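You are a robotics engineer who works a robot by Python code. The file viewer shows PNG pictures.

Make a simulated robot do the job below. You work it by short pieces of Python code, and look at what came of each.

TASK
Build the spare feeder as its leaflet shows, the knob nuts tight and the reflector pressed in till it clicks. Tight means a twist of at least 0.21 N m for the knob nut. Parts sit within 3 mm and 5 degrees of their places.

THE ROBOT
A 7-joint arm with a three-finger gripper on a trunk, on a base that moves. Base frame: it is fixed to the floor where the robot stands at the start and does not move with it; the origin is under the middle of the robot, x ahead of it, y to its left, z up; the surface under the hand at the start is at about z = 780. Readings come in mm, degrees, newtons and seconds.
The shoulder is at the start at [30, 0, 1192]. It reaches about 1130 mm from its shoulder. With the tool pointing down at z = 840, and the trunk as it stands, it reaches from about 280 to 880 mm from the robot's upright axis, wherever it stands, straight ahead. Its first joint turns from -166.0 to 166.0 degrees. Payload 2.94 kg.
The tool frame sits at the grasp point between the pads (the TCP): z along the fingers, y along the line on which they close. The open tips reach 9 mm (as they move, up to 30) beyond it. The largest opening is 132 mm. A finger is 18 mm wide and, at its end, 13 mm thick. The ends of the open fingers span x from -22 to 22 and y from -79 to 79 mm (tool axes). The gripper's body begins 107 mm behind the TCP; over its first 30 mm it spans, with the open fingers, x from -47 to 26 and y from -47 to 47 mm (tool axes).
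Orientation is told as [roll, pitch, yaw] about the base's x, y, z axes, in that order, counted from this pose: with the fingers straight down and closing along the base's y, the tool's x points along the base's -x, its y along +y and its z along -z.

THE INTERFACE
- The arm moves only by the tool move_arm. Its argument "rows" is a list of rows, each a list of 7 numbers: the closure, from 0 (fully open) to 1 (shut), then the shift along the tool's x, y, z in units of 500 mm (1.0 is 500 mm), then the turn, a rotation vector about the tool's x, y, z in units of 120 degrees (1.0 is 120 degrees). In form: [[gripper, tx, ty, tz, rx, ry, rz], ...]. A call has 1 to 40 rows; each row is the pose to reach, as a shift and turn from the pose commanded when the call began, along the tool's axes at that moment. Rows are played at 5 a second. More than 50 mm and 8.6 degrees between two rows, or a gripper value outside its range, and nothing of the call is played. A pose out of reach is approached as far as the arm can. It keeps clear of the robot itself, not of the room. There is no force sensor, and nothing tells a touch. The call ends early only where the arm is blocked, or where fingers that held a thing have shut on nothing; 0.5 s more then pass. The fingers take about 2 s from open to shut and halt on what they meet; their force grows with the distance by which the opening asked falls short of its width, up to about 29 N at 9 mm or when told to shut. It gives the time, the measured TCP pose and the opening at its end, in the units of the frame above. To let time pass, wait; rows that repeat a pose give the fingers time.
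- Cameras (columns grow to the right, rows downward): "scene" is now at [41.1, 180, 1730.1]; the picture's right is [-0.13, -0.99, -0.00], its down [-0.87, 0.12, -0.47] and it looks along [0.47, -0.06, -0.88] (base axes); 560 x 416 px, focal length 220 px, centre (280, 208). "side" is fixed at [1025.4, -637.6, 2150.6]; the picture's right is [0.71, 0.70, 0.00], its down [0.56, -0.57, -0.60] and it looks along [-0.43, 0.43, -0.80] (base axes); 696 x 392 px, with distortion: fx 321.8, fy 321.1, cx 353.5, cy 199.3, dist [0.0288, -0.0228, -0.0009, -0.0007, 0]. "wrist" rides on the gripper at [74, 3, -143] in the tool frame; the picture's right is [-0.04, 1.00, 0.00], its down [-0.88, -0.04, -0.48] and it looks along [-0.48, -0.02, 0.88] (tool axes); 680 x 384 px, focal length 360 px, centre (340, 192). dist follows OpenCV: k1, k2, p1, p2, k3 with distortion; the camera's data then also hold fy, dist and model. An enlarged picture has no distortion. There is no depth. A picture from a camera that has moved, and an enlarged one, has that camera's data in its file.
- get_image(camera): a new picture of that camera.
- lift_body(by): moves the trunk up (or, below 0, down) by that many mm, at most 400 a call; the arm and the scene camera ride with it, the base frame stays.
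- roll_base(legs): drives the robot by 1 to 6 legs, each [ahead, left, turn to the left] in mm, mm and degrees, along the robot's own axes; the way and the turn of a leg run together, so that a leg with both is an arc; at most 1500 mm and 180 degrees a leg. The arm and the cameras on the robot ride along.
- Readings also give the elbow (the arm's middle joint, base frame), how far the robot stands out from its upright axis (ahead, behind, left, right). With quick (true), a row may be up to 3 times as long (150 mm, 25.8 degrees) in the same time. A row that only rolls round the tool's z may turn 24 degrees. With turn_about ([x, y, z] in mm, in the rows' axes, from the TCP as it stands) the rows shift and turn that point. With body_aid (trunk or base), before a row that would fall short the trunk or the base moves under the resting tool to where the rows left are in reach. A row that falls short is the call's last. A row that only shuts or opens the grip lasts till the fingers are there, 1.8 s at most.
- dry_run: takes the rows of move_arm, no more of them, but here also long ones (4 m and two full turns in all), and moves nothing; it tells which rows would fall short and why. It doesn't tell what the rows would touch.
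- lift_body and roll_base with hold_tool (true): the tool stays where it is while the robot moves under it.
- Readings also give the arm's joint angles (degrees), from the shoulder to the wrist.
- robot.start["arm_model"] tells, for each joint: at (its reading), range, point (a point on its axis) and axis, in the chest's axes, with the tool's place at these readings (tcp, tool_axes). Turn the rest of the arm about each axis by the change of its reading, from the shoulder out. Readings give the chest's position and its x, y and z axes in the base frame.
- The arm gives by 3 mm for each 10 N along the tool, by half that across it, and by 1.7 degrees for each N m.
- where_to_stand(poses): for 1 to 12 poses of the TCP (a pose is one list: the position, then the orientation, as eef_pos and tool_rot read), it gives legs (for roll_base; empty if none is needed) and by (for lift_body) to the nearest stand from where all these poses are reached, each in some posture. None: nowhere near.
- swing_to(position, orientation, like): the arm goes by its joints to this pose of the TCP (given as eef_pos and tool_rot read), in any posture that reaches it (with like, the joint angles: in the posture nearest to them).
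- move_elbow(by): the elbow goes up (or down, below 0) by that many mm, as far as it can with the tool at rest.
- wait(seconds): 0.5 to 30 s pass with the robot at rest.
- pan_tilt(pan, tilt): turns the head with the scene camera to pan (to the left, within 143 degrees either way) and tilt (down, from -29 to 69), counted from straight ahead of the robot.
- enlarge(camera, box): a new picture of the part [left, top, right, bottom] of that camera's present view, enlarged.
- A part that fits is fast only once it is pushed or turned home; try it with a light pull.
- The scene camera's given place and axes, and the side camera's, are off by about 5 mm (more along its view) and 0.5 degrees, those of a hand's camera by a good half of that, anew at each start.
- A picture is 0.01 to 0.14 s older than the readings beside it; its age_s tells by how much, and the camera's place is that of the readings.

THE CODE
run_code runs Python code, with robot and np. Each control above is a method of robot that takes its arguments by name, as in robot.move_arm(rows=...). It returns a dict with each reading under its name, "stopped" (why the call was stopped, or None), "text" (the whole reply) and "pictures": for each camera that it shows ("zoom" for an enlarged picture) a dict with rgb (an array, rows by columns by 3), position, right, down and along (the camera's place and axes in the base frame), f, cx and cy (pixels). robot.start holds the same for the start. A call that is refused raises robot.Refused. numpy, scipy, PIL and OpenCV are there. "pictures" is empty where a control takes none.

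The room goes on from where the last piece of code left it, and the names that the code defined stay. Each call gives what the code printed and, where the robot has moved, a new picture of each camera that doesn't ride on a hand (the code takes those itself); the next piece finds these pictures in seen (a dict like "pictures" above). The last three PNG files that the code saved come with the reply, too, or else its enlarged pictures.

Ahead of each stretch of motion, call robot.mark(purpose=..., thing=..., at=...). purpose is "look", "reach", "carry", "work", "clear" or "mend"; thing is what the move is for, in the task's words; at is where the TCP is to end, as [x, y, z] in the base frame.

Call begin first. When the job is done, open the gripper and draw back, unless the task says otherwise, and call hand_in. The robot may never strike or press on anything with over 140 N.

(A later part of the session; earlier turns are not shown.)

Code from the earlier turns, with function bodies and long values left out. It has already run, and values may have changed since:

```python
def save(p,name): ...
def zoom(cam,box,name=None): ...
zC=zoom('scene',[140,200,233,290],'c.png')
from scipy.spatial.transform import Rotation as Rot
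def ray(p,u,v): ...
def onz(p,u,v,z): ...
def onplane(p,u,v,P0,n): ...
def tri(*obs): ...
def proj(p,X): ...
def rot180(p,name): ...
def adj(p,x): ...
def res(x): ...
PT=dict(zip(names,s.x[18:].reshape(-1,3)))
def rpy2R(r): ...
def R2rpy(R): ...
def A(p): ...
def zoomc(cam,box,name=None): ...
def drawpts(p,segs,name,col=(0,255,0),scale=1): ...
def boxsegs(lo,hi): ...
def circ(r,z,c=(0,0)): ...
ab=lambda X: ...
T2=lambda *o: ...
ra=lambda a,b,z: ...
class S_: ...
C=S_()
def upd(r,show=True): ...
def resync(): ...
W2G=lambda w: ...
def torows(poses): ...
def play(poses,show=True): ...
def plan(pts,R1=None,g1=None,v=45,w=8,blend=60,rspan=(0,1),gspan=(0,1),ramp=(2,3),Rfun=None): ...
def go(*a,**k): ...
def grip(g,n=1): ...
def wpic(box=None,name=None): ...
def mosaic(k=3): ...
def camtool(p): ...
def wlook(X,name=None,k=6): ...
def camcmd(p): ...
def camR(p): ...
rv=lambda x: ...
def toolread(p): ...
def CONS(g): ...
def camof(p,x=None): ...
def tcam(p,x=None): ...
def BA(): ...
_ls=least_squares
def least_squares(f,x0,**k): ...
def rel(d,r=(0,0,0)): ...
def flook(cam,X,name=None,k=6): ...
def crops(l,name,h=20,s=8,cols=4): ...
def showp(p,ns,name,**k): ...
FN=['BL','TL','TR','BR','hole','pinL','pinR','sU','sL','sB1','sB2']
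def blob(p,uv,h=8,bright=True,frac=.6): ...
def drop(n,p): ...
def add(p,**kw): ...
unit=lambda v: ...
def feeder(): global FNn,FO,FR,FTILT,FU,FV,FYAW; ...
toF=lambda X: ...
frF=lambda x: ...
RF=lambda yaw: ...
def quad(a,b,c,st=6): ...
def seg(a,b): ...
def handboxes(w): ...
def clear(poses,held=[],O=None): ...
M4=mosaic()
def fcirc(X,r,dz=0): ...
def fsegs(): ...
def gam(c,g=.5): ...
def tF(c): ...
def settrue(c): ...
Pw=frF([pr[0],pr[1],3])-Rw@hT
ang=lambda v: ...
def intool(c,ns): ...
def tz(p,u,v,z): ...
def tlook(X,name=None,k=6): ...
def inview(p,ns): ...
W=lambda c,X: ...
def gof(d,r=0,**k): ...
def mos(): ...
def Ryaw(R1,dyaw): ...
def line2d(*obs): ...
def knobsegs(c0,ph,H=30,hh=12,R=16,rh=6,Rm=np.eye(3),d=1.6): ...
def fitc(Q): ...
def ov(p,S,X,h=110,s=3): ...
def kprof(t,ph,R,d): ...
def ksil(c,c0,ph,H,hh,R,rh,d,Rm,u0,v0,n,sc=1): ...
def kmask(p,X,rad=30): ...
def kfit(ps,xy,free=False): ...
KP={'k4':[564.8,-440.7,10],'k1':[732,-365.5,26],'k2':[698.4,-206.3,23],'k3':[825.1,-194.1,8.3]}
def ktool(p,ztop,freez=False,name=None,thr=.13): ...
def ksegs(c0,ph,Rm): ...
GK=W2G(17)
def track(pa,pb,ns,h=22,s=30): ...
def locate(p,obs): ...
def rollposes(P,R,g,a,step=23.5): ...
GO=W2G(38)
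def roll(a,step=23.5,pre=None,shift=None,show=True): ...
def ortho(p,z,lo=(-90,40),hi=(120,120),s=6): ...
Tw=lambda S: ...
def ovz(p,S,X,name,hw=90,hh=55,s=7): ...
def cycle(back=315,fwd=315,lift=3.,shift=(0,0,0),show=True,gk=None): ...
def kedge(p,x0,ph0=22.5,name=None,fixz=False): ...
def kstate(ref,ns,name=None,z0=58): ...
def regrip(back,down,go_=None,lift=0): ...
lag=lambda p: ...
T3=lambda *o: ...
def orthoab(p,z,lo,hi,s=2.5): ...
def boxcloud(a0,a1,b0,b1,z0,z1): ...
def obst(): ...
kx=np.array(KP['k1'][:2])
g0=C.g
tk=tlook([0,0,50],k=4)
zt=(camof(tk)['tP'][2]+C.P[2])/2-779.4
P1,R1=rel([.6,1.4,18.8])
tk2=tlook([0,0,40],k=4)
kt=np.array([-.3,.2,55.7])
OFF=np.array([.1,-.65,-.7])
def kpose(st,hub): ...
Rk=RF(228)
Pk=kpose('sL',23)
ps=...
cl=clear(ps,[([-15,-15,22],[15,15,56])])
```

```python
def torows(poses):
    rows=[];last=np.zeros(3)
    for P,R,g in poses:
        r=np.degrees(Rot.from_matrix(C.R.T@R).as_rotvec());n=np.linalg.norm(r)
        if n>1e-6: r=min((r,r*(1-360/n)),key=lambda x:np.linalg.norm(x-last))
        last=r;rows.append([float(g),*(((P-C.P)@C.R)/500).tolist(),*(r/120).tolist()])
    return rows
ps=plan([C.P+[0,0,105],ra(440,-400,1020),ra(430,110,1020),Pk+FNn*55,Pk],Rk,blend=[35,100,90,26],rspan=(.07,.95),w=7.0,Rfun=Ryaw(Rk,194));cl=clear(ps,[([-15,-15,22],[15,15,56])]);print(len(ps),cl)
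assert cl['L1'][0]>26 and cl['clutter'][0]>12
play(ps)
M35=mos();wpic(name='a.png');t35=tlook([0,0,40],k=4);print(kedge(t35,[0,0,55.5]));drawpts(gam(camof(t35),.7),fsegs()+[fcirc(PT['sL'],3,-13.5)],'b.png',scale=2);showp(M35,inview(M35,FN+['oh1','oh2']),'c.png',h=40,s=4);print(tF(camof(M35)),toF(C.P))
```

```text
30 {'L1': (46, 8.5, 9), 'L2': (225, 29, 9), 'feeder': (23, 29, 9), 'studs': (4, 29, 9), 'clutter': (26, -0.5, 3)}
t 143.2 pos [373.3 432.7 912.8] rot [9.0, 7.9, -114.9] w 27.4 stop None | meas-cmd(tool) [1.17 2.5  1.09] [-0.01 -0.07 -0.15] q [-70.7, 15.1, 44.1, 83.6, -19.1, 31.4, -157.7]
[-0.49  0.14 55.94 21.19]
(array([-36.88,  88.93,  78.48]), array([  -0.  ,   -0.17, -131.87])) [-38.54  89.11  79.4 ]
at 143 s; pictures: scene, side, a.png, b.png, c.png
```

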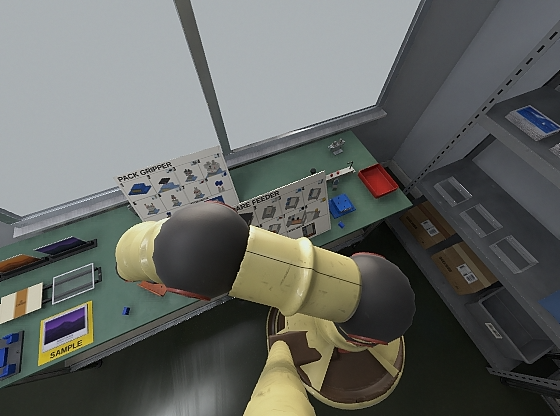

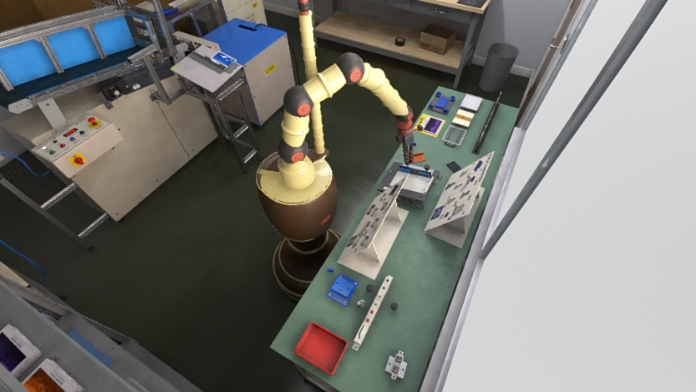

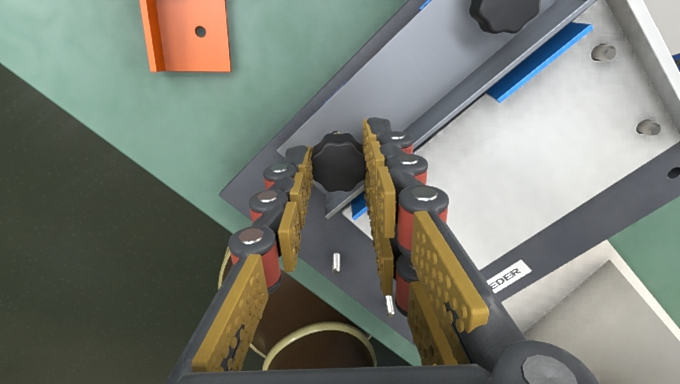

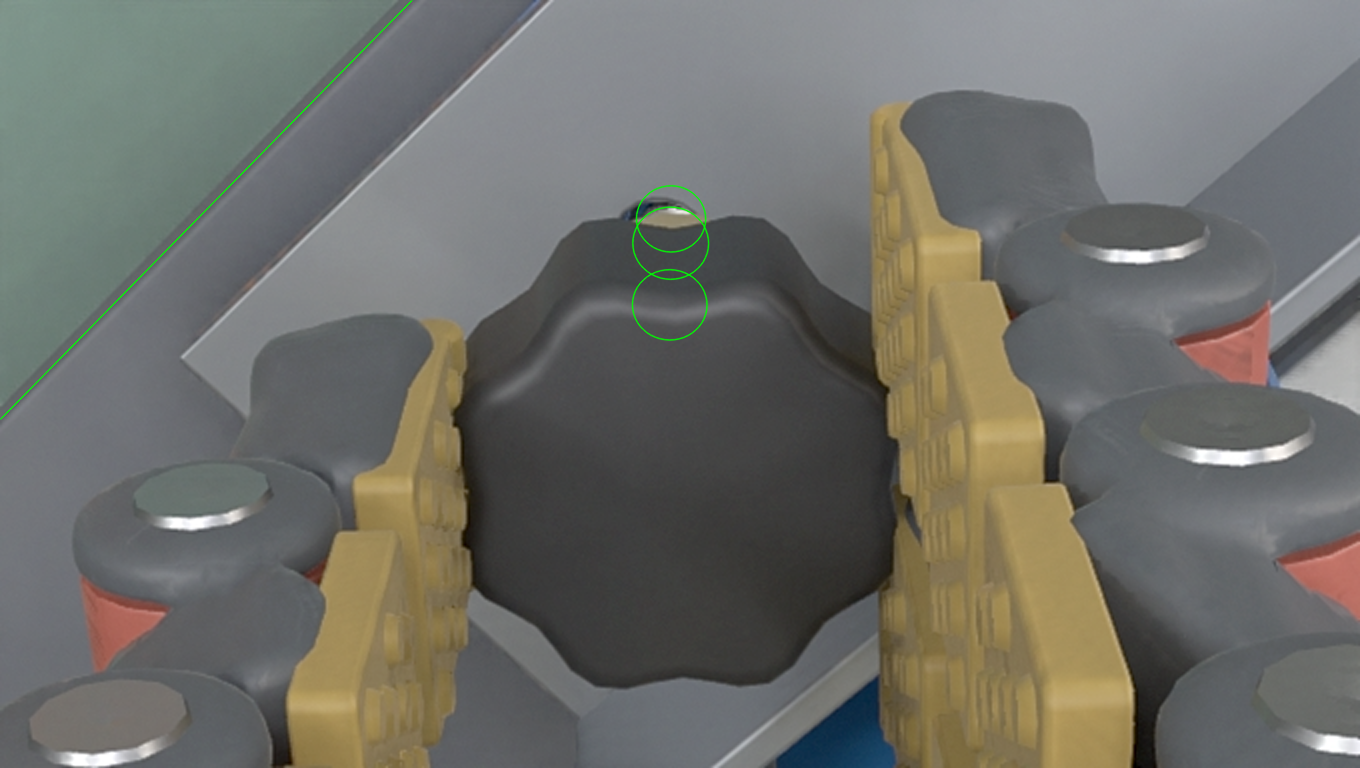

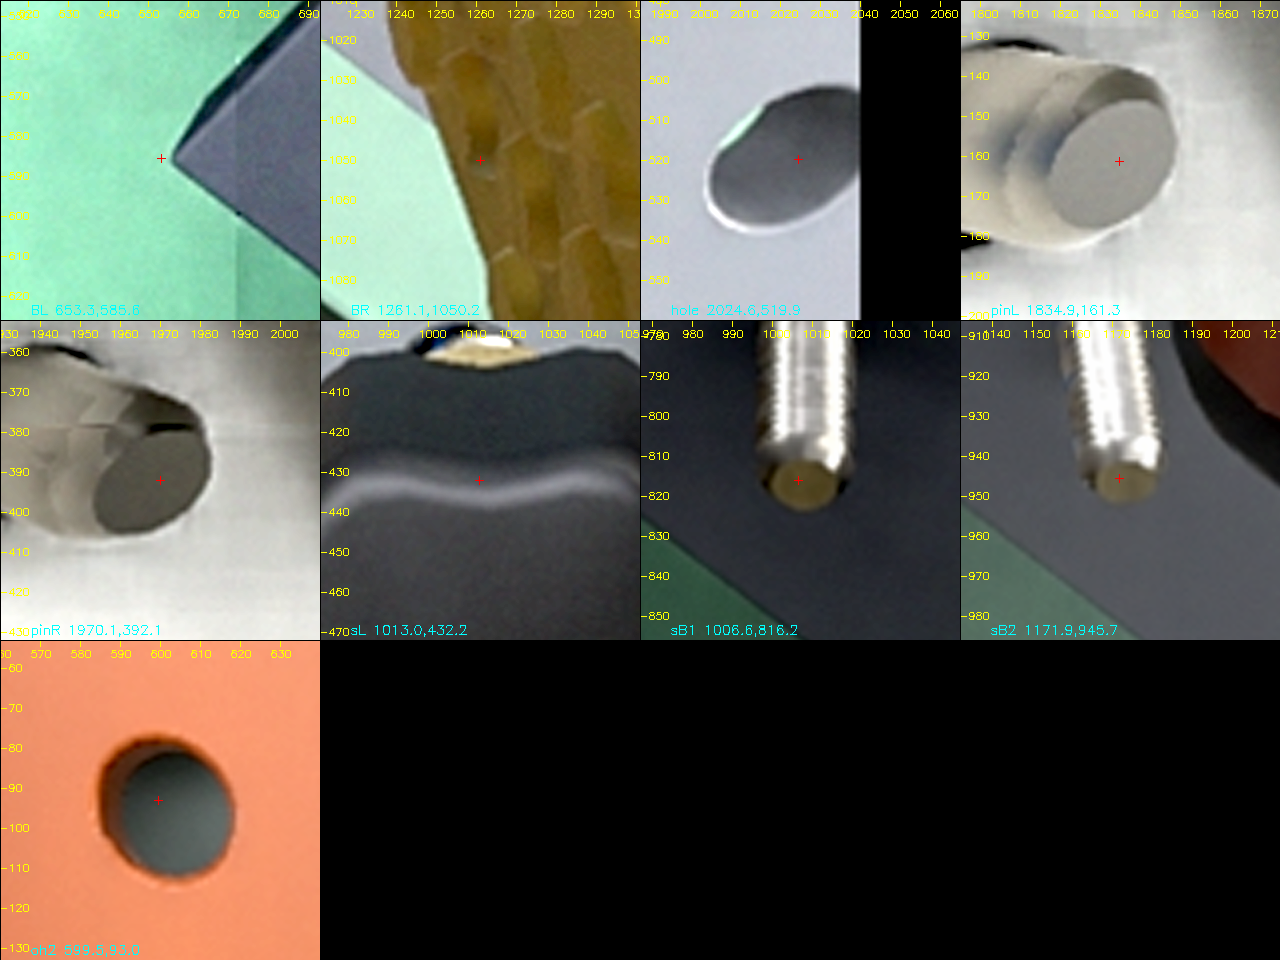

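```python
o35=dict(BL=(656,586),pinL=(1833,162),pinR=(1968,392.3),sB1=(1008,817),sB2=(1173.5,946.5),oh2=(601.6,95),hole=(2023.5,519.5))
c=locate(M35,o35);add(M35,**o35);kt=np.array([-.45,.15,55.85]);print('hub-stud',W(c,kt)-toF(PT['sL']))
```

```text
located ['BL', 'pinL', 'pinR', 'sB1', 'sB2', 'oh2', 'hole'] res 1.5 [-36.87  89.35  79.  ] [   0.03   -0.12 -131.91] cmd [-38.54  89.11  79.4 ] act-cmd [ 1.67  0.24 -0.4 ]
hub-stud [1.38 0.7  3.91]
at 143 s; pictures: none, as the robot has not moved
```

```python
def seat(st,ref,ns,kt,e0,hubstop,push=2.3):
    gof([-.65*e0[0],-.65*e0[1],-(e0[2]-1.2)],v=8)
    M=mos();c=locate(M,track(ref,M,ns,h=16,s=16));e=W(c,kt)-toF(PT[st]);print('hub-stud',e)
    assert np.hypot(*e[:2])<1.3
    dz=W(c,kt)[2]-hubstop+push
    gof([[-.7*e[0],-.7*e[1],-1.2],[-.7*e[0],-.7*e[1],-dz]],v=6,blend=.6)
    return kstate(ref,ns,'a.png',kt[2])
M36,t36=seat('sL',M35,list(o35),kt,W(c,kt)-toF(PT['sL']),10.8)
```

```text
t 143.8 pos [370.4 432.2 909.5] rot [9.0, 7.8, -114.9] w 27.4 stop None | meas-cmd(tool) [-0.01 -0.    1.01] [-0.01 -0.17 -0.16] q [-70.9, 15.3, 44.3, 83.6, -19.4, 31.1, -157.3]
located ['BL', 'pinL', 'pinR', 'sB1', 'sB2', 'oh2'] res 1.3 [-39.36  88.88  76.11] [   0.07   -0.11 -131.87] cmd [-39.44  88.66  76.69] act-cmd [ 0.08  0.22 -0.58]
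hub-stud [-1.07  0.21  1.01]
t 145.0 pos [373.6 433.3 900.9] rot [9.1, 7.9, -114.9] w 27.4 stop None | meas-cmd(tool) [ 0.73  0.36 -1.64] [-0.11 -0.07 -0.15] q [-70.5, 16.2, 44.6, 83.0, -19.7, 30.4, -157.2]
located ['BL', 'pinL', 'sB1', 'sB2', 'oh2'] res 1.1 [-38.09  88.97  66.99] [   0.12   -0.02 -131.87] cmd [-38.69  88.51  64.93] act-cmd [0.6  0.46 2.06]
knob in tool [-0.41  0.15 56.06 20.81] hub [-38.18  88.47  10.93]
at 145 s; pictures: scene, side, a.png
```

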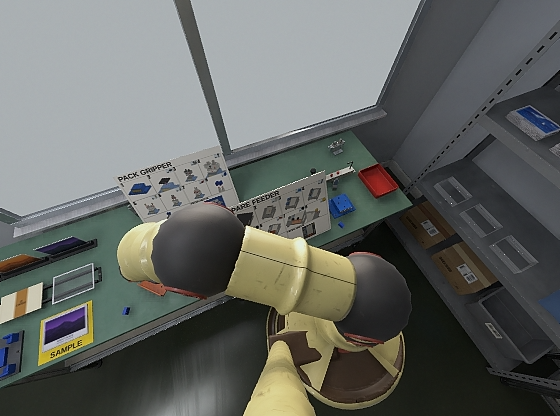

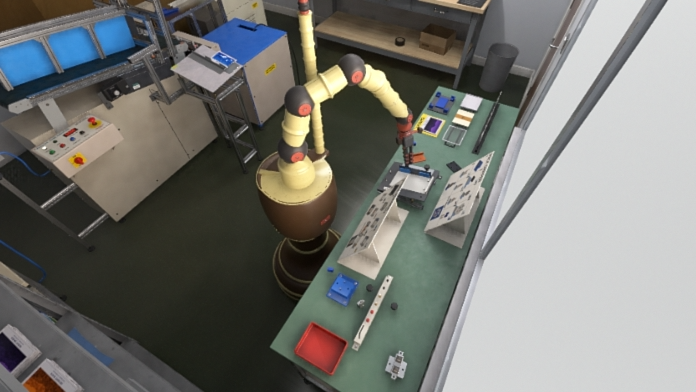

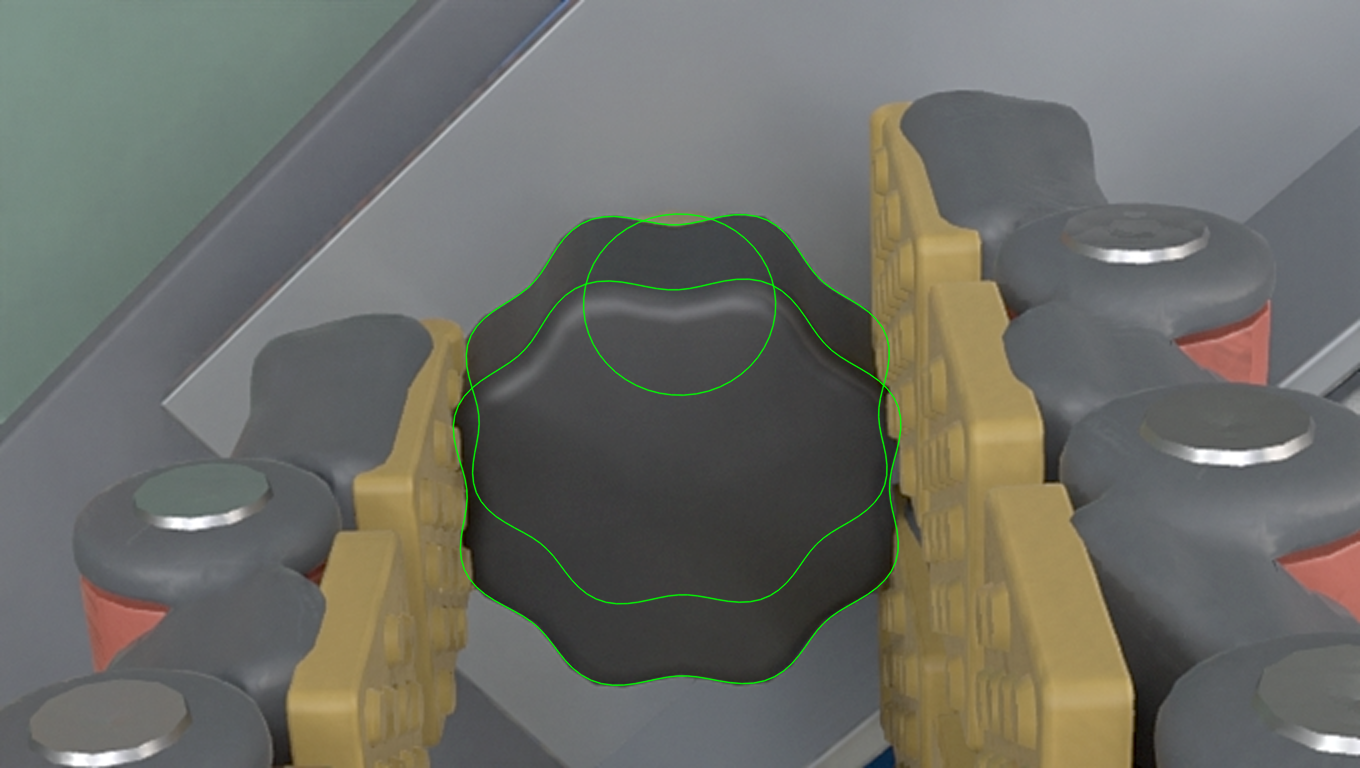

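```python
robot.mark(purpose='work',thing='second knob nut',at=C.P.tolist())
roll(315);t=tlook([0,0,40],k=4);print(kedge(t,[0,0,56]),tF(camof(t))[0])
for i in range(3):
    if C.r['stopped'] or not 26<C.w<29 or lag(t)[2]<-.35: break
    cycle(shift=(0,0,1.3) if i==0 else (0,0,0));t=tlook([0,0,40],k=4);print(kedge(t,[0,0,57],name='b.png'),tF(camof(t))[0])
M37=mos();wpic(name='a.png');showp(M37,inview(M37,FN+['oh1','oh2']),'c.png',h=40,s=4)
```

```text
t 148.4 pos [374.  433.1 899.2] rot [11.9, -0.4, -70.7] w 27.4 stop None | meas-cmd(tool) [-0.05  0.72  0.09] [0.08 0.22 0.02] q [-70.5, 5.0, 66.4, 66.2, -16.3, 36.0, 153.9]
[-0.49  0.18 56.28 20.72] [-38.41  88.33  64.94]
t 156.9 pos [373.  433.5 898.4] rot [11.9, -0.5, -71.0] w 27.5 stop None | meas-cmd(tool) [ 0.67 -0.24  2.  ] [0.08 0.06 0.29] q [-70.5, 6.8, 62.3, 70.1, -17.1, 34.5, 155.2]
[-0.1   0.27 55.75 20.13] [-38.38  88.31  64.15]
t 165.3 pos [373.2 432.  899.5] rot [11.8, -0.3, -70.9] w 27.5 stop None | meas-cmd(tool) [-0.82 -0.31  0.87] [0.18 0.28 0.23] q [-70.3, 6.7, 62.4, 69.7, -16.5, 34.7, 154.4]
[-0.2   0.17 57.42 19.6 ] [-38.38  87.94  65.64]
t 174.0 pos [373.6 432.3 898. ] rot [11.8, -0.6, -71.0] w 27.5 stop None | meas-cmd(tool) [-0.66 -0.16  2.44] [ 0.18 -0.03  0.27] q [-70.4, 7.7, 60.9, 70.7, -17.0, 34.6, 155.0]
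[ 0.15  0.24 57.47 19.65] [-38.83  88.29  63.79]
at 174 s; pictures: scene, side, b.png, a.png, c.png
```

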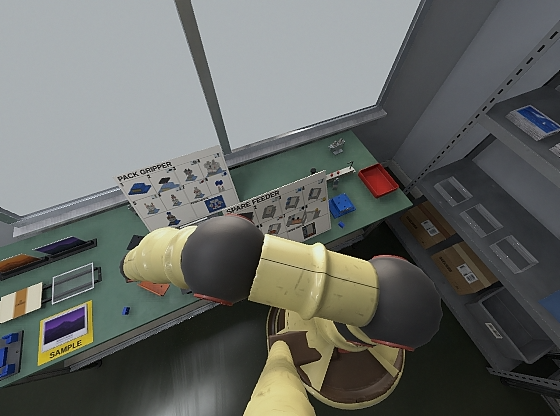

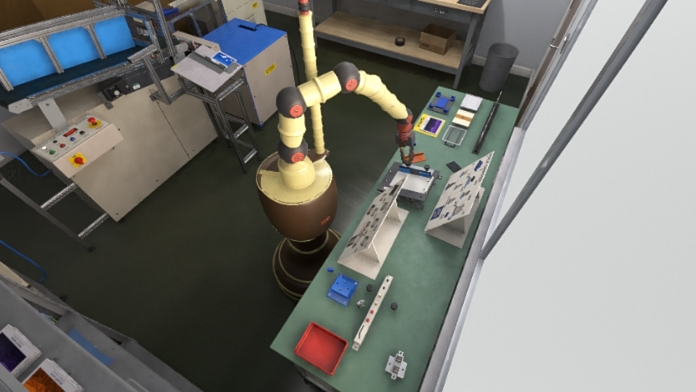

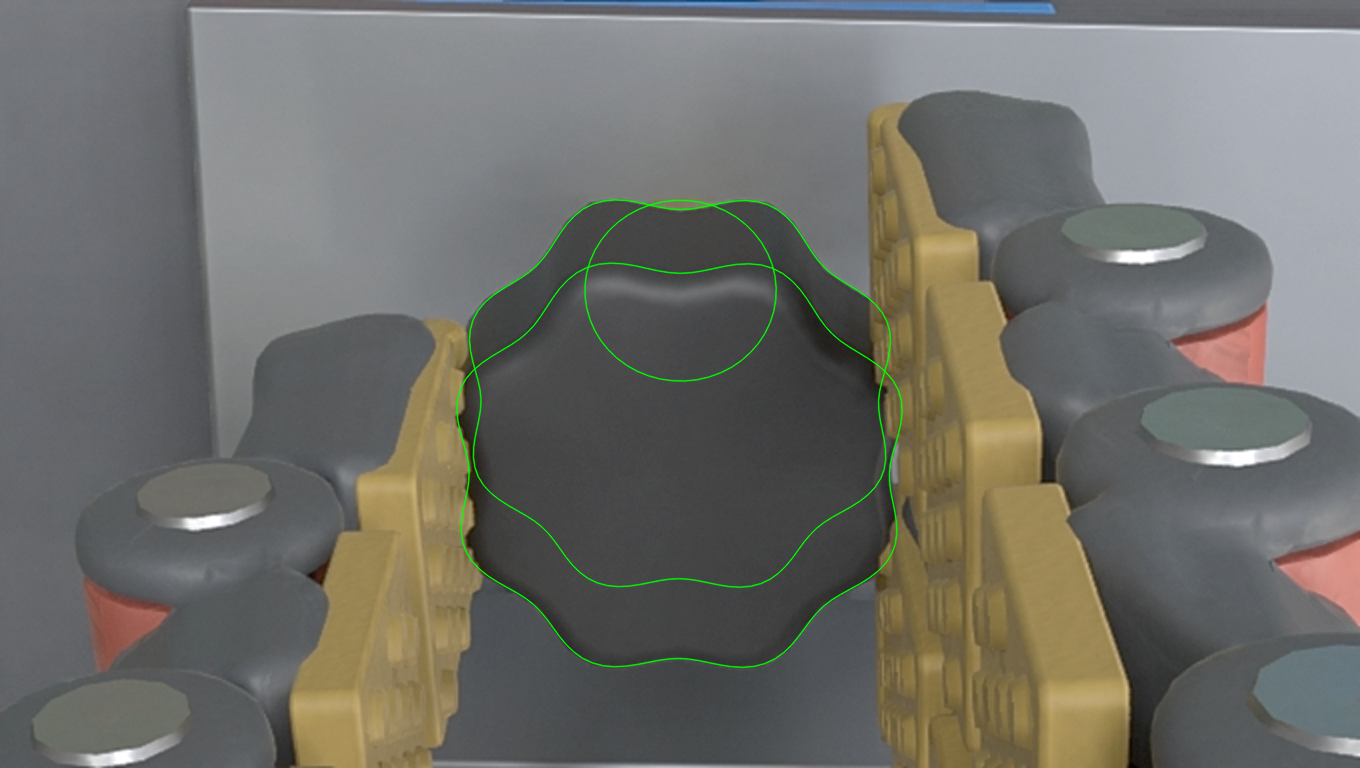

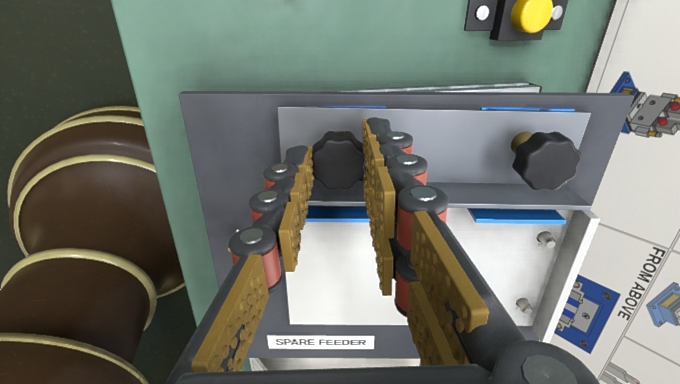

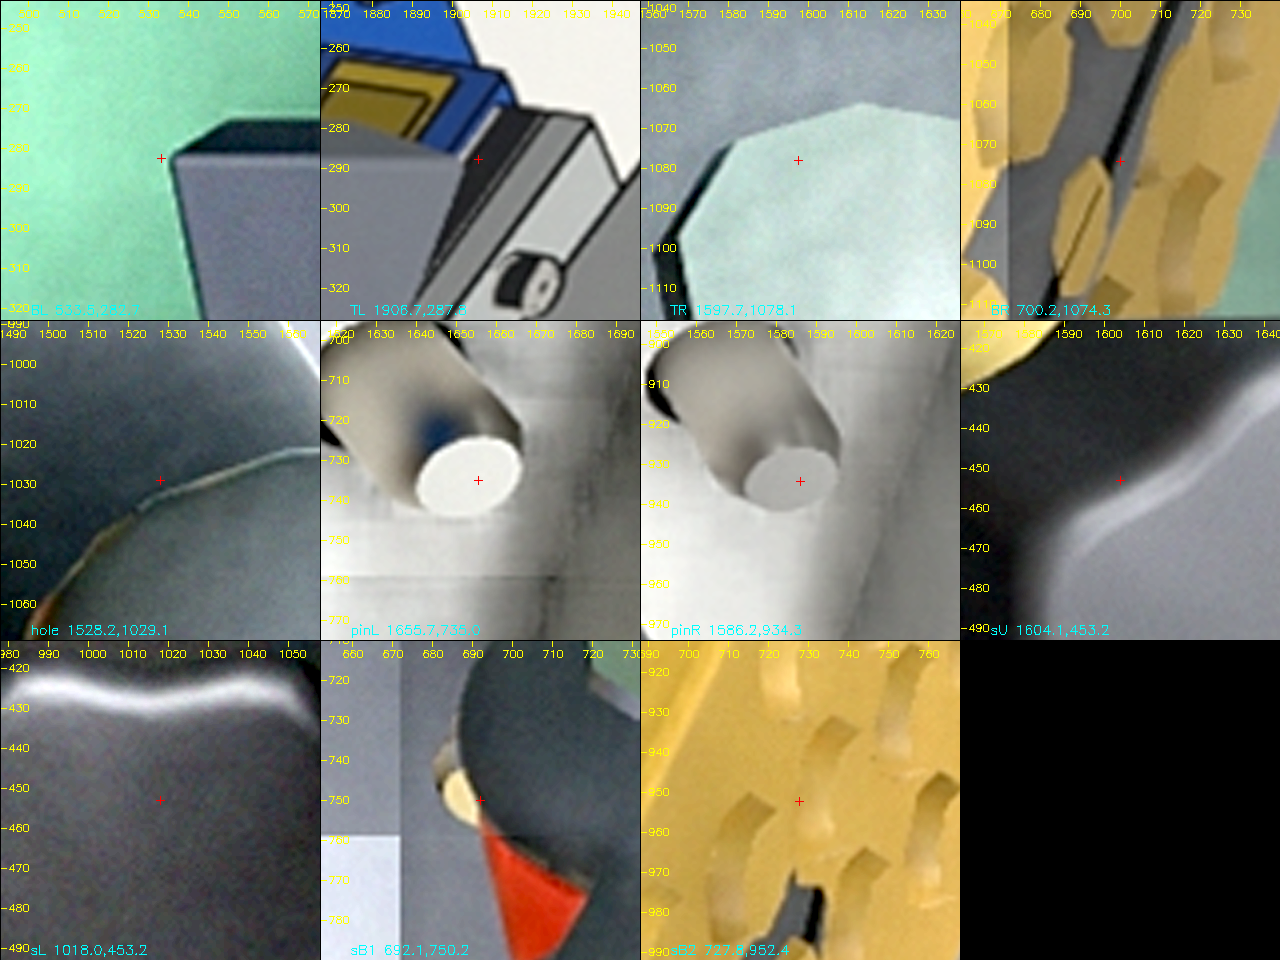

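```python
o37=dict(BL=(535.3,281.7),TL=(1902.3,287),pinL=(1653.2,734),pinR=(1583.8,933.7))
c=locate(M37,o37);add(M37,**o37);x=kedge(t,[0,0,57]);print('hub',W(c,x[:3]))
def lastcycle(back,fwd,down=3.,lift=3.):
    up=np.array([0,0,-lift])/500;rows=[[GO,0,0,0,0,0,0]]
    n=int(np.ceil((back-16)/23.5));rows+=[[GO,*up,0,0,-x/120] for x in np.linspace(8,back-8,n+1)]+[[GO,0,0,0,0,0,-back/120],[GK,0,0,0,0,0,-back/120]]
    a=fwd-35;rows+=[[GK,0,0,0,0,0,(x-back)/120] for x in rollposes(0,0,0,a)]
    rows+=[[GK,0,0,down*min(i,3)/3/500,0,0,(a+7*i-back)/120] for i in range(1,6)]
    r=robot.move_arm(rows=np.array(rows,float).tolist());C.P=C.P+C.R@[0,0,down];C.R=C.R@rv([0,0,fwd-back]);C.g=GK;upd(r)
    if r['stopped']:print(r['text'])
lastcycle(285,290)
M38,t38=kstate(M37,list(o37),'a.png',56);print(lag(M38))
```

```text
located ['BL', 'TL', 'pinL', 'pinR'] res 1.4 [-38.69  88.36  64.64] [ -0.17  -0.02 -87.26] cmd [-38.69  88.51  66.23] act-cmd [-0.01 -0.15 -1.59]
hub [-38.62  88.49   7.17]
t 182.5 pos [373.9 432.4 899. ] rot [11.9, 0.6, -75.3] w 27.5 stop None | meas-cmd(tool) [-0.64  0.42 -1.48] [ 0.09  0.25 -0.27] q [-70.4, 9.0, 58.5, 72.4, -17.4, 33.9, 159.7]
located ['BL', 'pinL', 'pinR'] res 0.5 [-38.51  88.69  65.78] [ -0.12   0.2  -91.56] cmd [-38.69  88.51  63.23] act-cmd [0.17 0.18 2.55]
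knob in tool [-0.33  0.13 59.12 37.99] hub [-38.51  88.57   6.66]
[ 0.11  0.18 -0.39]
at 182 s; pictures: scene, side, a.png
```

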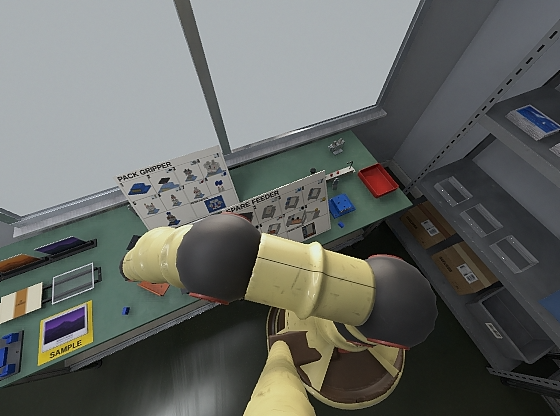

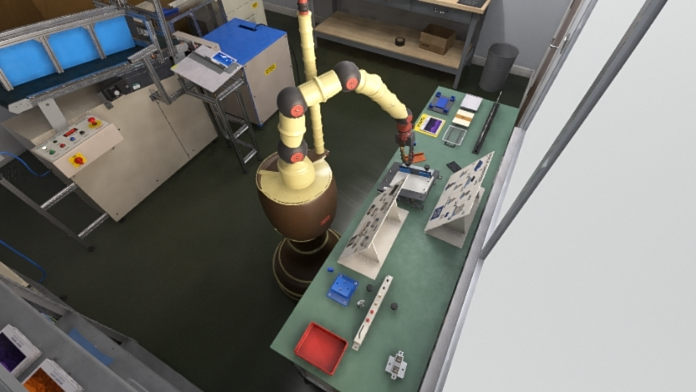

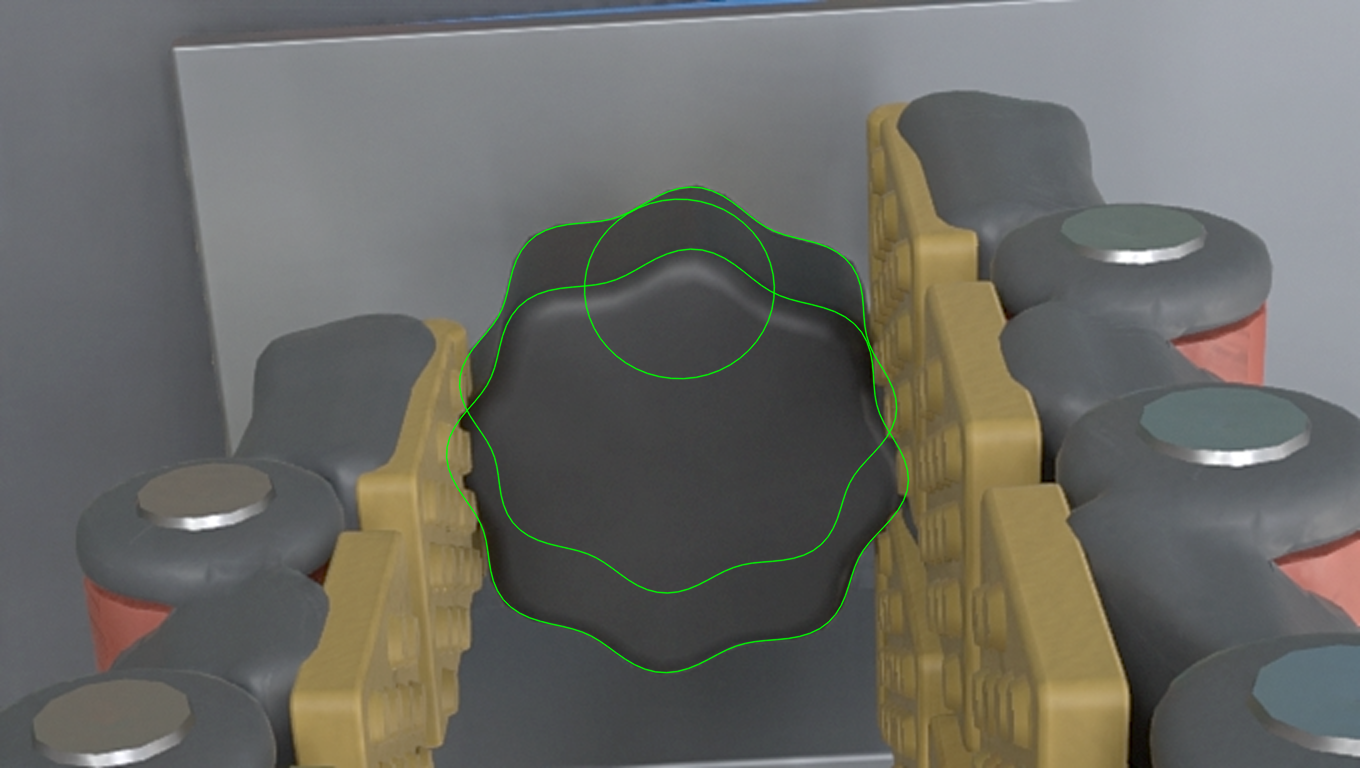

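```python
def firm(back,down):
    go_=W2G(35);rows=[[go_,0,0,0,0,0,0]]+[[go_,0,0,down*i/3/500,0,0,-back*i/3/120] for i in(1,2,3)]+[[1,0,0,down/500,0,0,-back*i/3/120] for i in(3,2,1,0)]
    r=robot.move_arm(rows=np.array(rows,float).tolist());C.P=C.P+C.R@[0,0,down];C.g=1.;upd(r)
firm(24,4.5)
M39,t39=kstate(M37,list(o37),'a.png',53);print(lag(M39))
```

```text
t 185.9 pos [374.5 433.5 892.9] rot [12.0, 0.4, -74.7] w 27.7 stop None | meas-cmd(tool) [ 0.23 -0.01  0.17] [-0.    0.18 -0.9 ] q [-70.3, 9.6, 58.5, 72.3, -17.5, 33.3, 159.3]
located ['BL', 'TL', 'pinL', 'pinR'] res 2.4 [-38.81  88.52  59.09] [ -0.09   0.15 -90.99] cmd [-38.69  88.51  58.73] act-cmd [-0.12  0.01  0.36]
knob in tool [-0.24  0.16 52.88 36.14] hub [-38.73  88.41   6.21]
[ 0.05  0.14 -0.99]
at 186 s; pictures: scene, side, a.png
```

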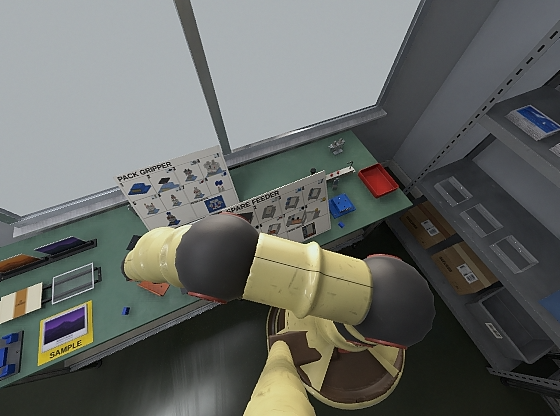

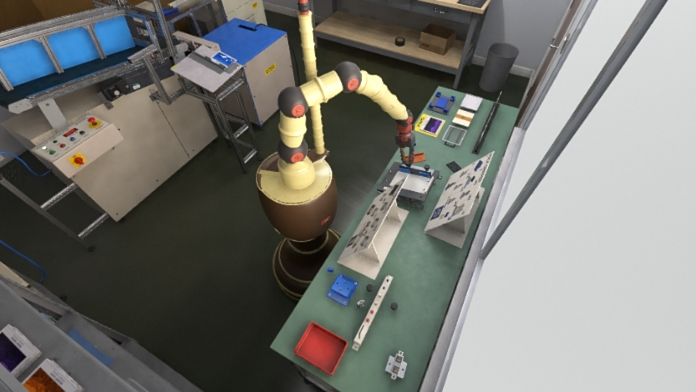

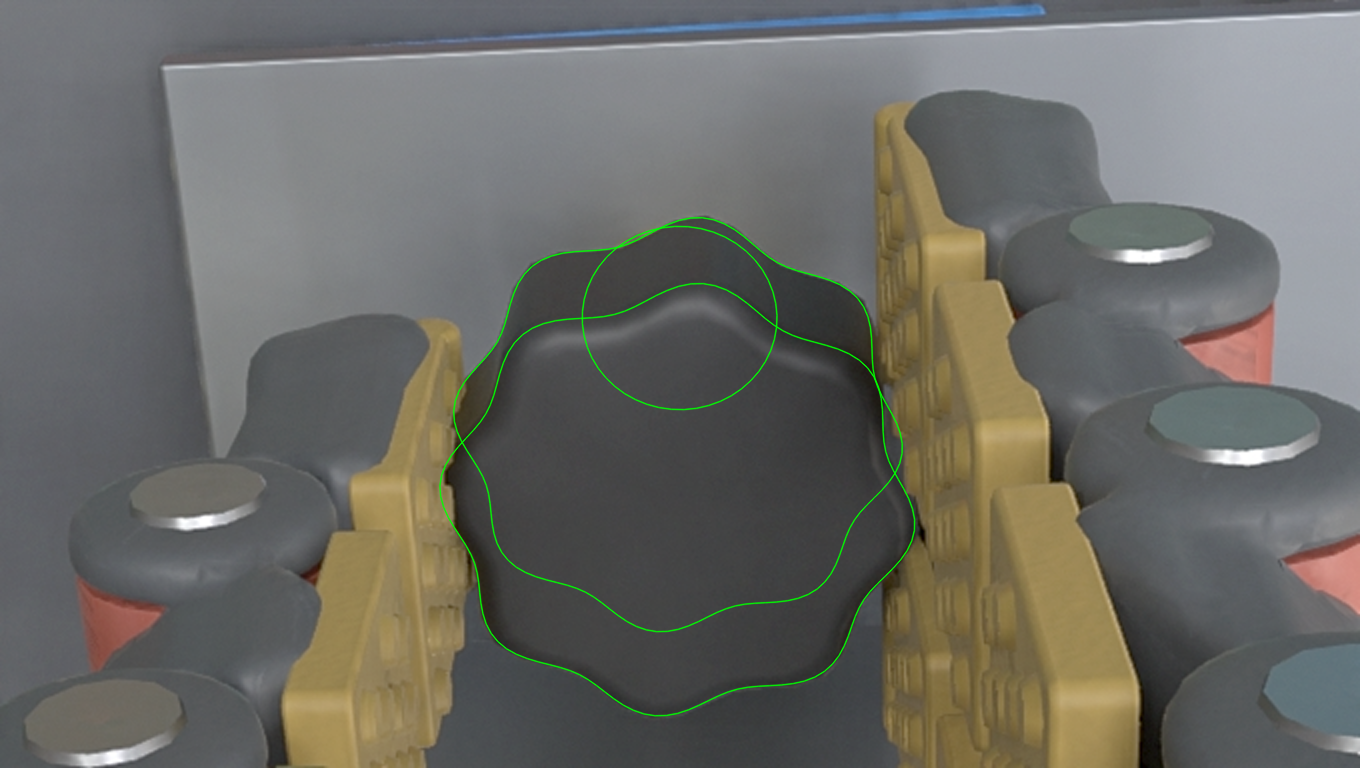

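```python
BA();feeder()
for n in('oh1','oh2','of1','of2'):print(n,PT[n])
yo=ang(PT['oh1']-PT['oh2']);hm=(PT['oh1']+PT['oh2'])/2;ny=np.array([-np.sin(np.radians(yo)),np.cos(np.radians(yo)),0]);off=((PT['of1']+PT['of2'])/2-hm)@ny;print(yo,off)
fm=hm+ny*off;Ro=rpy2R([0,0,yo]);g0=C.g;C.g=W2G(35)
ps=plan([C.P+FNn*45,[fm[0],fm[1],915],[fm[0],fm[1],852]],Ro,g1=W2G(24),blend=[22,35],rspan=(.09,.9),gspan=(.5,.6),w=8.4);cl=clear(ps);print(len(ps),cl,R2rpy(ps[10][1]));C.g=g0
robot.mark(purpose='clear',thing='second knob nut',at=(C.P+FNn*45).tolist())
grip(W2G(35))
robot.mark(purpose='reach',thing='orange stop of the spare feeder',at=[fm[0],fm[1],818])
play(ps)
M40=mos();wpic(name='a.png');showp(M40,inview(M40,['oh1','oh2','of1','of2','BL','TL']),'b.png',h=40,s=4);flook('side',Pw+[-60,20,-30],'c.png')
```

```text
rms 0.37 max 2.4 he [ 1.86  0.89 -1.73  0.02 -0.02  0.04] +- [0.31 0.28 0.7  0.04 0.06 0.05]
yaw 16.327578538298162 tilt 11.96294062363791 [447.51 362.4  843.54]
BL [291.95 436.62 816.31] [-131.27  114.96   -0.02]
TL [538.43 508.8  870.72] [131.26 114.93  -0.03]
TR [603.08 288.21 870.78] [ 131.3  -114.94    0.03]
BR [356.57 215.98 816.34] [-131.28 -114.95    0.02]
hole [573.75 301.43 865.6 ] [106.33 -94.     0.02]
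pinL [538.08 407.79 877.04] [104.46  18.1   12.11]
pinR [555.58 348.31 877.04] [104.53 -43.91  12.09]
sU [486.12 465.73 876.65] [71.53 88.31 18.69]
sL [382.75 435.2  854.43] [-38.51  88.07  19.29]
sB1 [335.69 348.6  839.62] [-109.58   18.19   19.21]
sB2 [353.11 289.06 839.62] [-109.61  -43.84   19.22]
oh1 [370.55 587.92 784.02]
oh2 [339.82 534.07 784.04]
of1 [358.57 623.58 804.  ]
of2 [301.12 524.72 804.02]
60.28721359206357 28.524789029990703
20 {'L1': (199, -0.5, 1), 'L2': (221, 19, 4), 'feeder': (36, -0.5, 6), 'studs': (24, -0.5, 5), 'clutter': (619, -0.5, 5)} [ 4.95 -3.77  2.86]
t 186.8 pos [375.2 431.  891.8] rot [11.9, 0.4, -75.7] w 34.8 stop None | meas-cmd(tool) [-2.37 -0.18  1.24] [ 0.09 -0.03  0.08] q [-70.3, 9.7, 58.6, 72.2, -17.6, 33.5, 160.4]
t 191.2 pos [330.7 575.5 850.2] rot [0.1, 0.3, 60.4] w 23.6 stop None | meas-cmd(tool) [-0.46 -0.07  1.8 ] [-0.1   0.3  -0.11] q [-73.9, 39.2, 39.2, 52.4, 0.2, 48.9, 13.5]
at 191 s; pictures: scene, side, a.png, b.png, c.png
```

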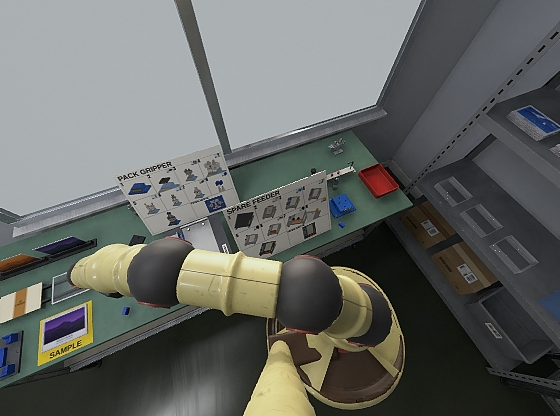

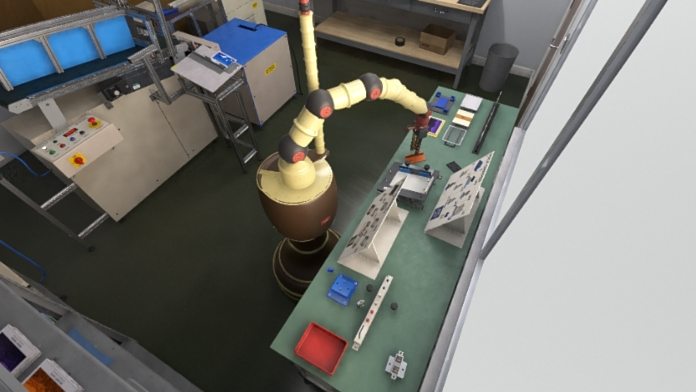

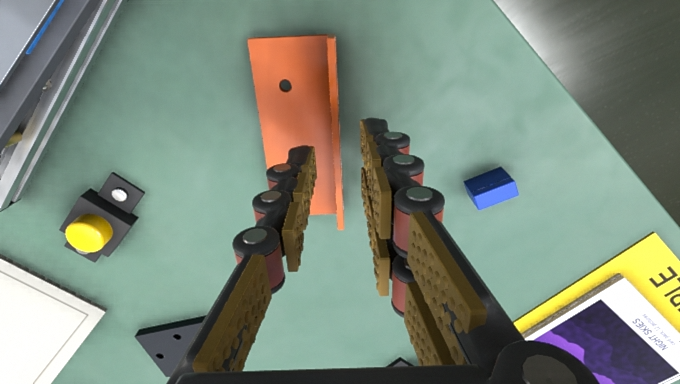

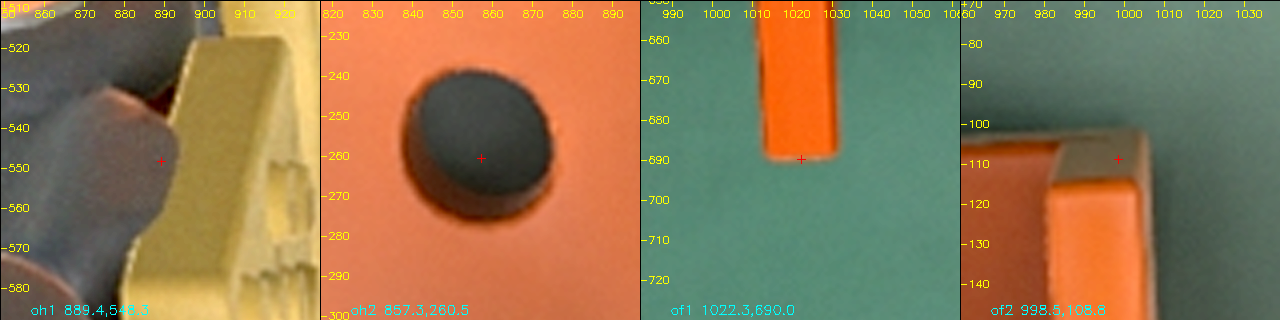

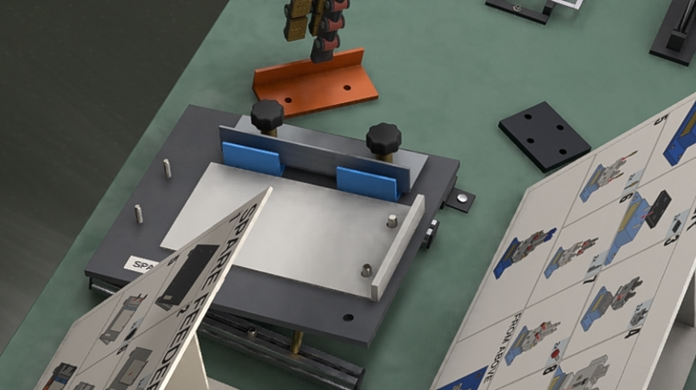

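```python
tR2=wlook(onz(camof(M40),88*3,234*3,812),'c.png',k=4)
add(M40,oh2=(856.5,257.7),of1=(1022.5,690.3),of2=(992.3,113.8));add(M4,of2=(1750,993));drop('of2',zC)
BA();c=camof(M40)
OT=intool(c,['oh1','oh2','of1','of2']);print(OT,c['tP']-C.P,R2rpy(c['tR']))
m=(OT['of1']+OT['of2'])/2;da=ang(OT['of2']-OT['of1']);print(m,da)
P1,R1=rel([m[0],m[1],OT['oh2'][2]-34.5],[0,0,da/2])
ps=plan([P1],R1,v=30);play(ps+[(P1,R1,1.0)])
M41=mos();wpic(name='a.png');showp(M41,inview(M41,['oh1','oh2','of1','of2']),'b.png',h=40,s=4)
```

```text
rms 0.38 max 2.5 he [ 1.81  0.87 -1.73  0.01 -0.02  0.02] +- [0.3  0.27 0.69 0.04 0.06 0.05]
{'oh1': array([-29.69, -29.29,  66.72]), 'oh2': array([ 32.34, -29.17,  66.95]), 'of1': array([-55.22,  -1.12,  46.84]), 'of2': array([58.46, -1.09, 47.29])} [ 0.15  1.57 -1.14] [ 0.05  0.23 60.39]
[ 1.62 -1.1  47.07] 0.015205066985534657
t 193.3 pos [331.1 572.4 818.9] rot [0.2, 0.4, 60.3] w 3.8 stop None | meas-cmd(tool) [ 0.41 -0.85  0.65] [-0.2   0.4  -0.02] q [-73.8, 41.8, 39.8, 51.6, 0.3, 46.7, 13.4]
at 193 s; pictures: scene, side, c.png, a.png, b.png
```

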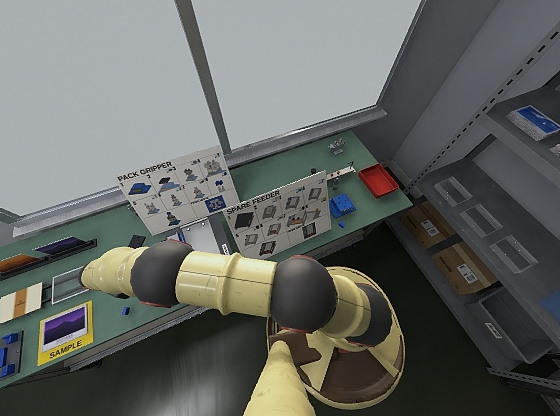

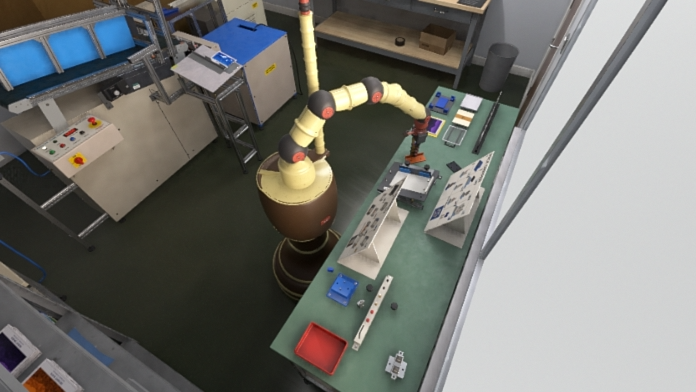

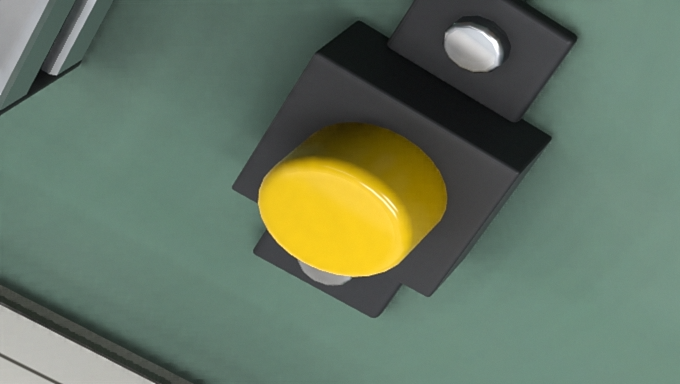

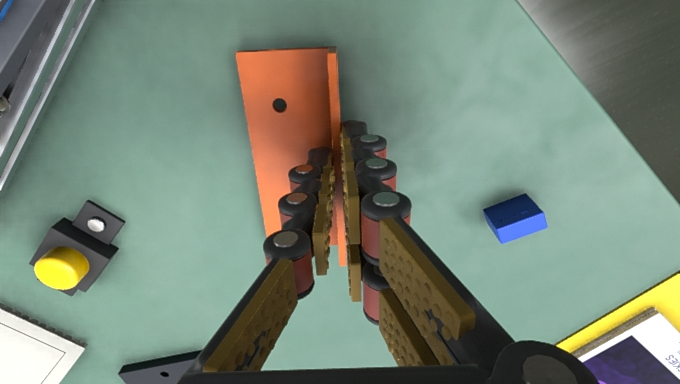

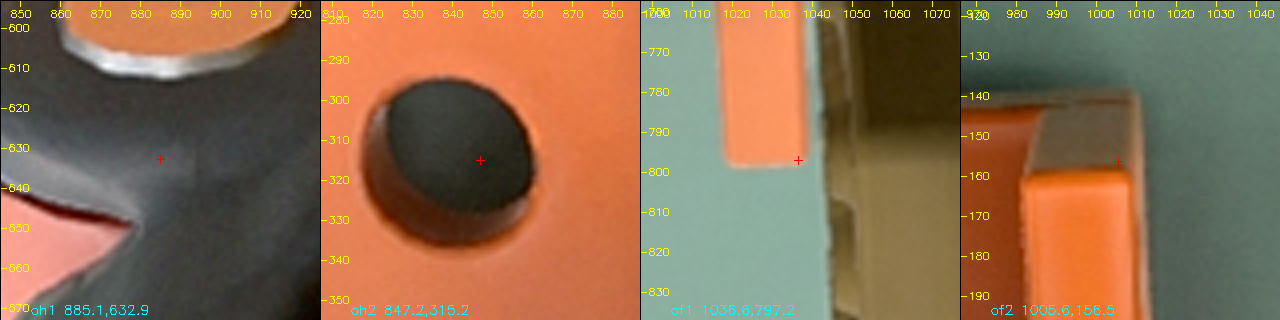

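```python
def pnp(p,T,uv):
    ns=list(uv);X=np.array([T[n] for n in ns]);m=X.mean(0);f=lambda x,X:(X-m)@rv([0,x[3],x[4]]).T+m+x[:3]
    s=_ls(lambda x:np.r_[(proj(tcam(p),f(x,X))-np.array([uv[n] for n in ns])).ravel(),x[3]/.2],np.r_[0,0,-30.,0,0]);print('pnp',s.x,np.abs(s.fun).max());return {n:f(s.x,T[n]) for n in T}
OT=pnp(M41,OT,dict(oh2=(839.3,315.5),of1=(1028.5,799),of2=(995.3,158.5)));print(OT)
Ro=RF(-90);sm=(toF(PT['sB1'])+toF(PT['sB2']))/2;Po=frF([sm[0],sm[1],5.3])-Ro@(OT['oh1']+OT['oh2'])/2
_ob2=obst
def obst():
    O=_ob2();O['built']=np.vstack([fcirc(frF([*toF(PT[n])[:2],40]),15) for n in('sU','sL')]+[seg(frF([-73,60,33]),frF([107,60,33])),seg(frF([-66,46,28]),frF([99,46,28])),seg(frF([122,44,19]),frF([122,-70,19]))]);return O
ps=plan([C.P+[0,0,130],Po+FNn*85,Po+FNn*23],Ro,blend=[60,35],rspan=(.07,.9),w=8.4);cl=clear(ps,[([-57,-46,14],[57,2,40])]);print(len(ps),cl,R2rpy(ps[10][1]))
robot.mark(purpose='carry',thing='orange stop of the spare feeder',at=Po.tolist())
print(clear(ps[:-3],[([-57,-46,14],[57,2,40])]))
assert clear(ps[:-3],[([-57,-46,14],[57,2,40])])['built'][0]>12
play(ps)
M42=mos();wpic(name='a.png');t42=tlook(OT['oh2']);drawpts(gam(camof(t42),.7),fsegs(),'b.png')
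crops([(M42,proj(camof(M42),PT[n]),n) for n in inview(M42,FN)]+[(M42,proj(tcam(M42),OT[n]),n) for n in('oh2','of1','of2')],'c.png',h=40,s=4);print(tF(camof(M42)),toF(C.P))
```

```text
pnp [ -2.81   0.99 -32.07  -0.01   0.03] 0.7368528597295949
{'oh1': array([-32.49, -28.32,  34.64]), 'oh2': array([ 29.54, -28.18,  34.88]), 'of1': array([-58.03,  -0.17,  14.76]), 'of2': array([55.65, -0.08, 15.22])}
21 {'L1': (79, 20, 9), 'L2': (175, -0.5, 9), 'feeder': (23, 20, 9), 'studs': (4, 20, 9), 'clutter': (510, 20, 9), 'built': (13, 20, 9)} [  6.79  -3.91 -13.82]
{'L1': (90, 17, 9), 'L2': (175, -0.5, 9), 'feeder': (48, 0.5, 9), 'studs': (54, 9, 9), 'clutter': (524, 17, 9), 'built': (31, 9, 9)}
t 198.0 pos [362.8 323.6 888.8] rot [12.0, 0.0, -73.5] w 3.8 stop None | meas-cmd(tool) [-2.02  0.5  -0.33] [-0.04  0.04 -0.17] q [-67.2, -3.5, 63.8, 88.6, -22.5, 24.9, 160.8]
(array([-80.43, -13.46,  62.46]), array([  0.03,  -0.05, -89.83])) [-81.32 -11.4   63.06]
at 198 s; pictures: scene, side, a.png, b.png, c.png
```

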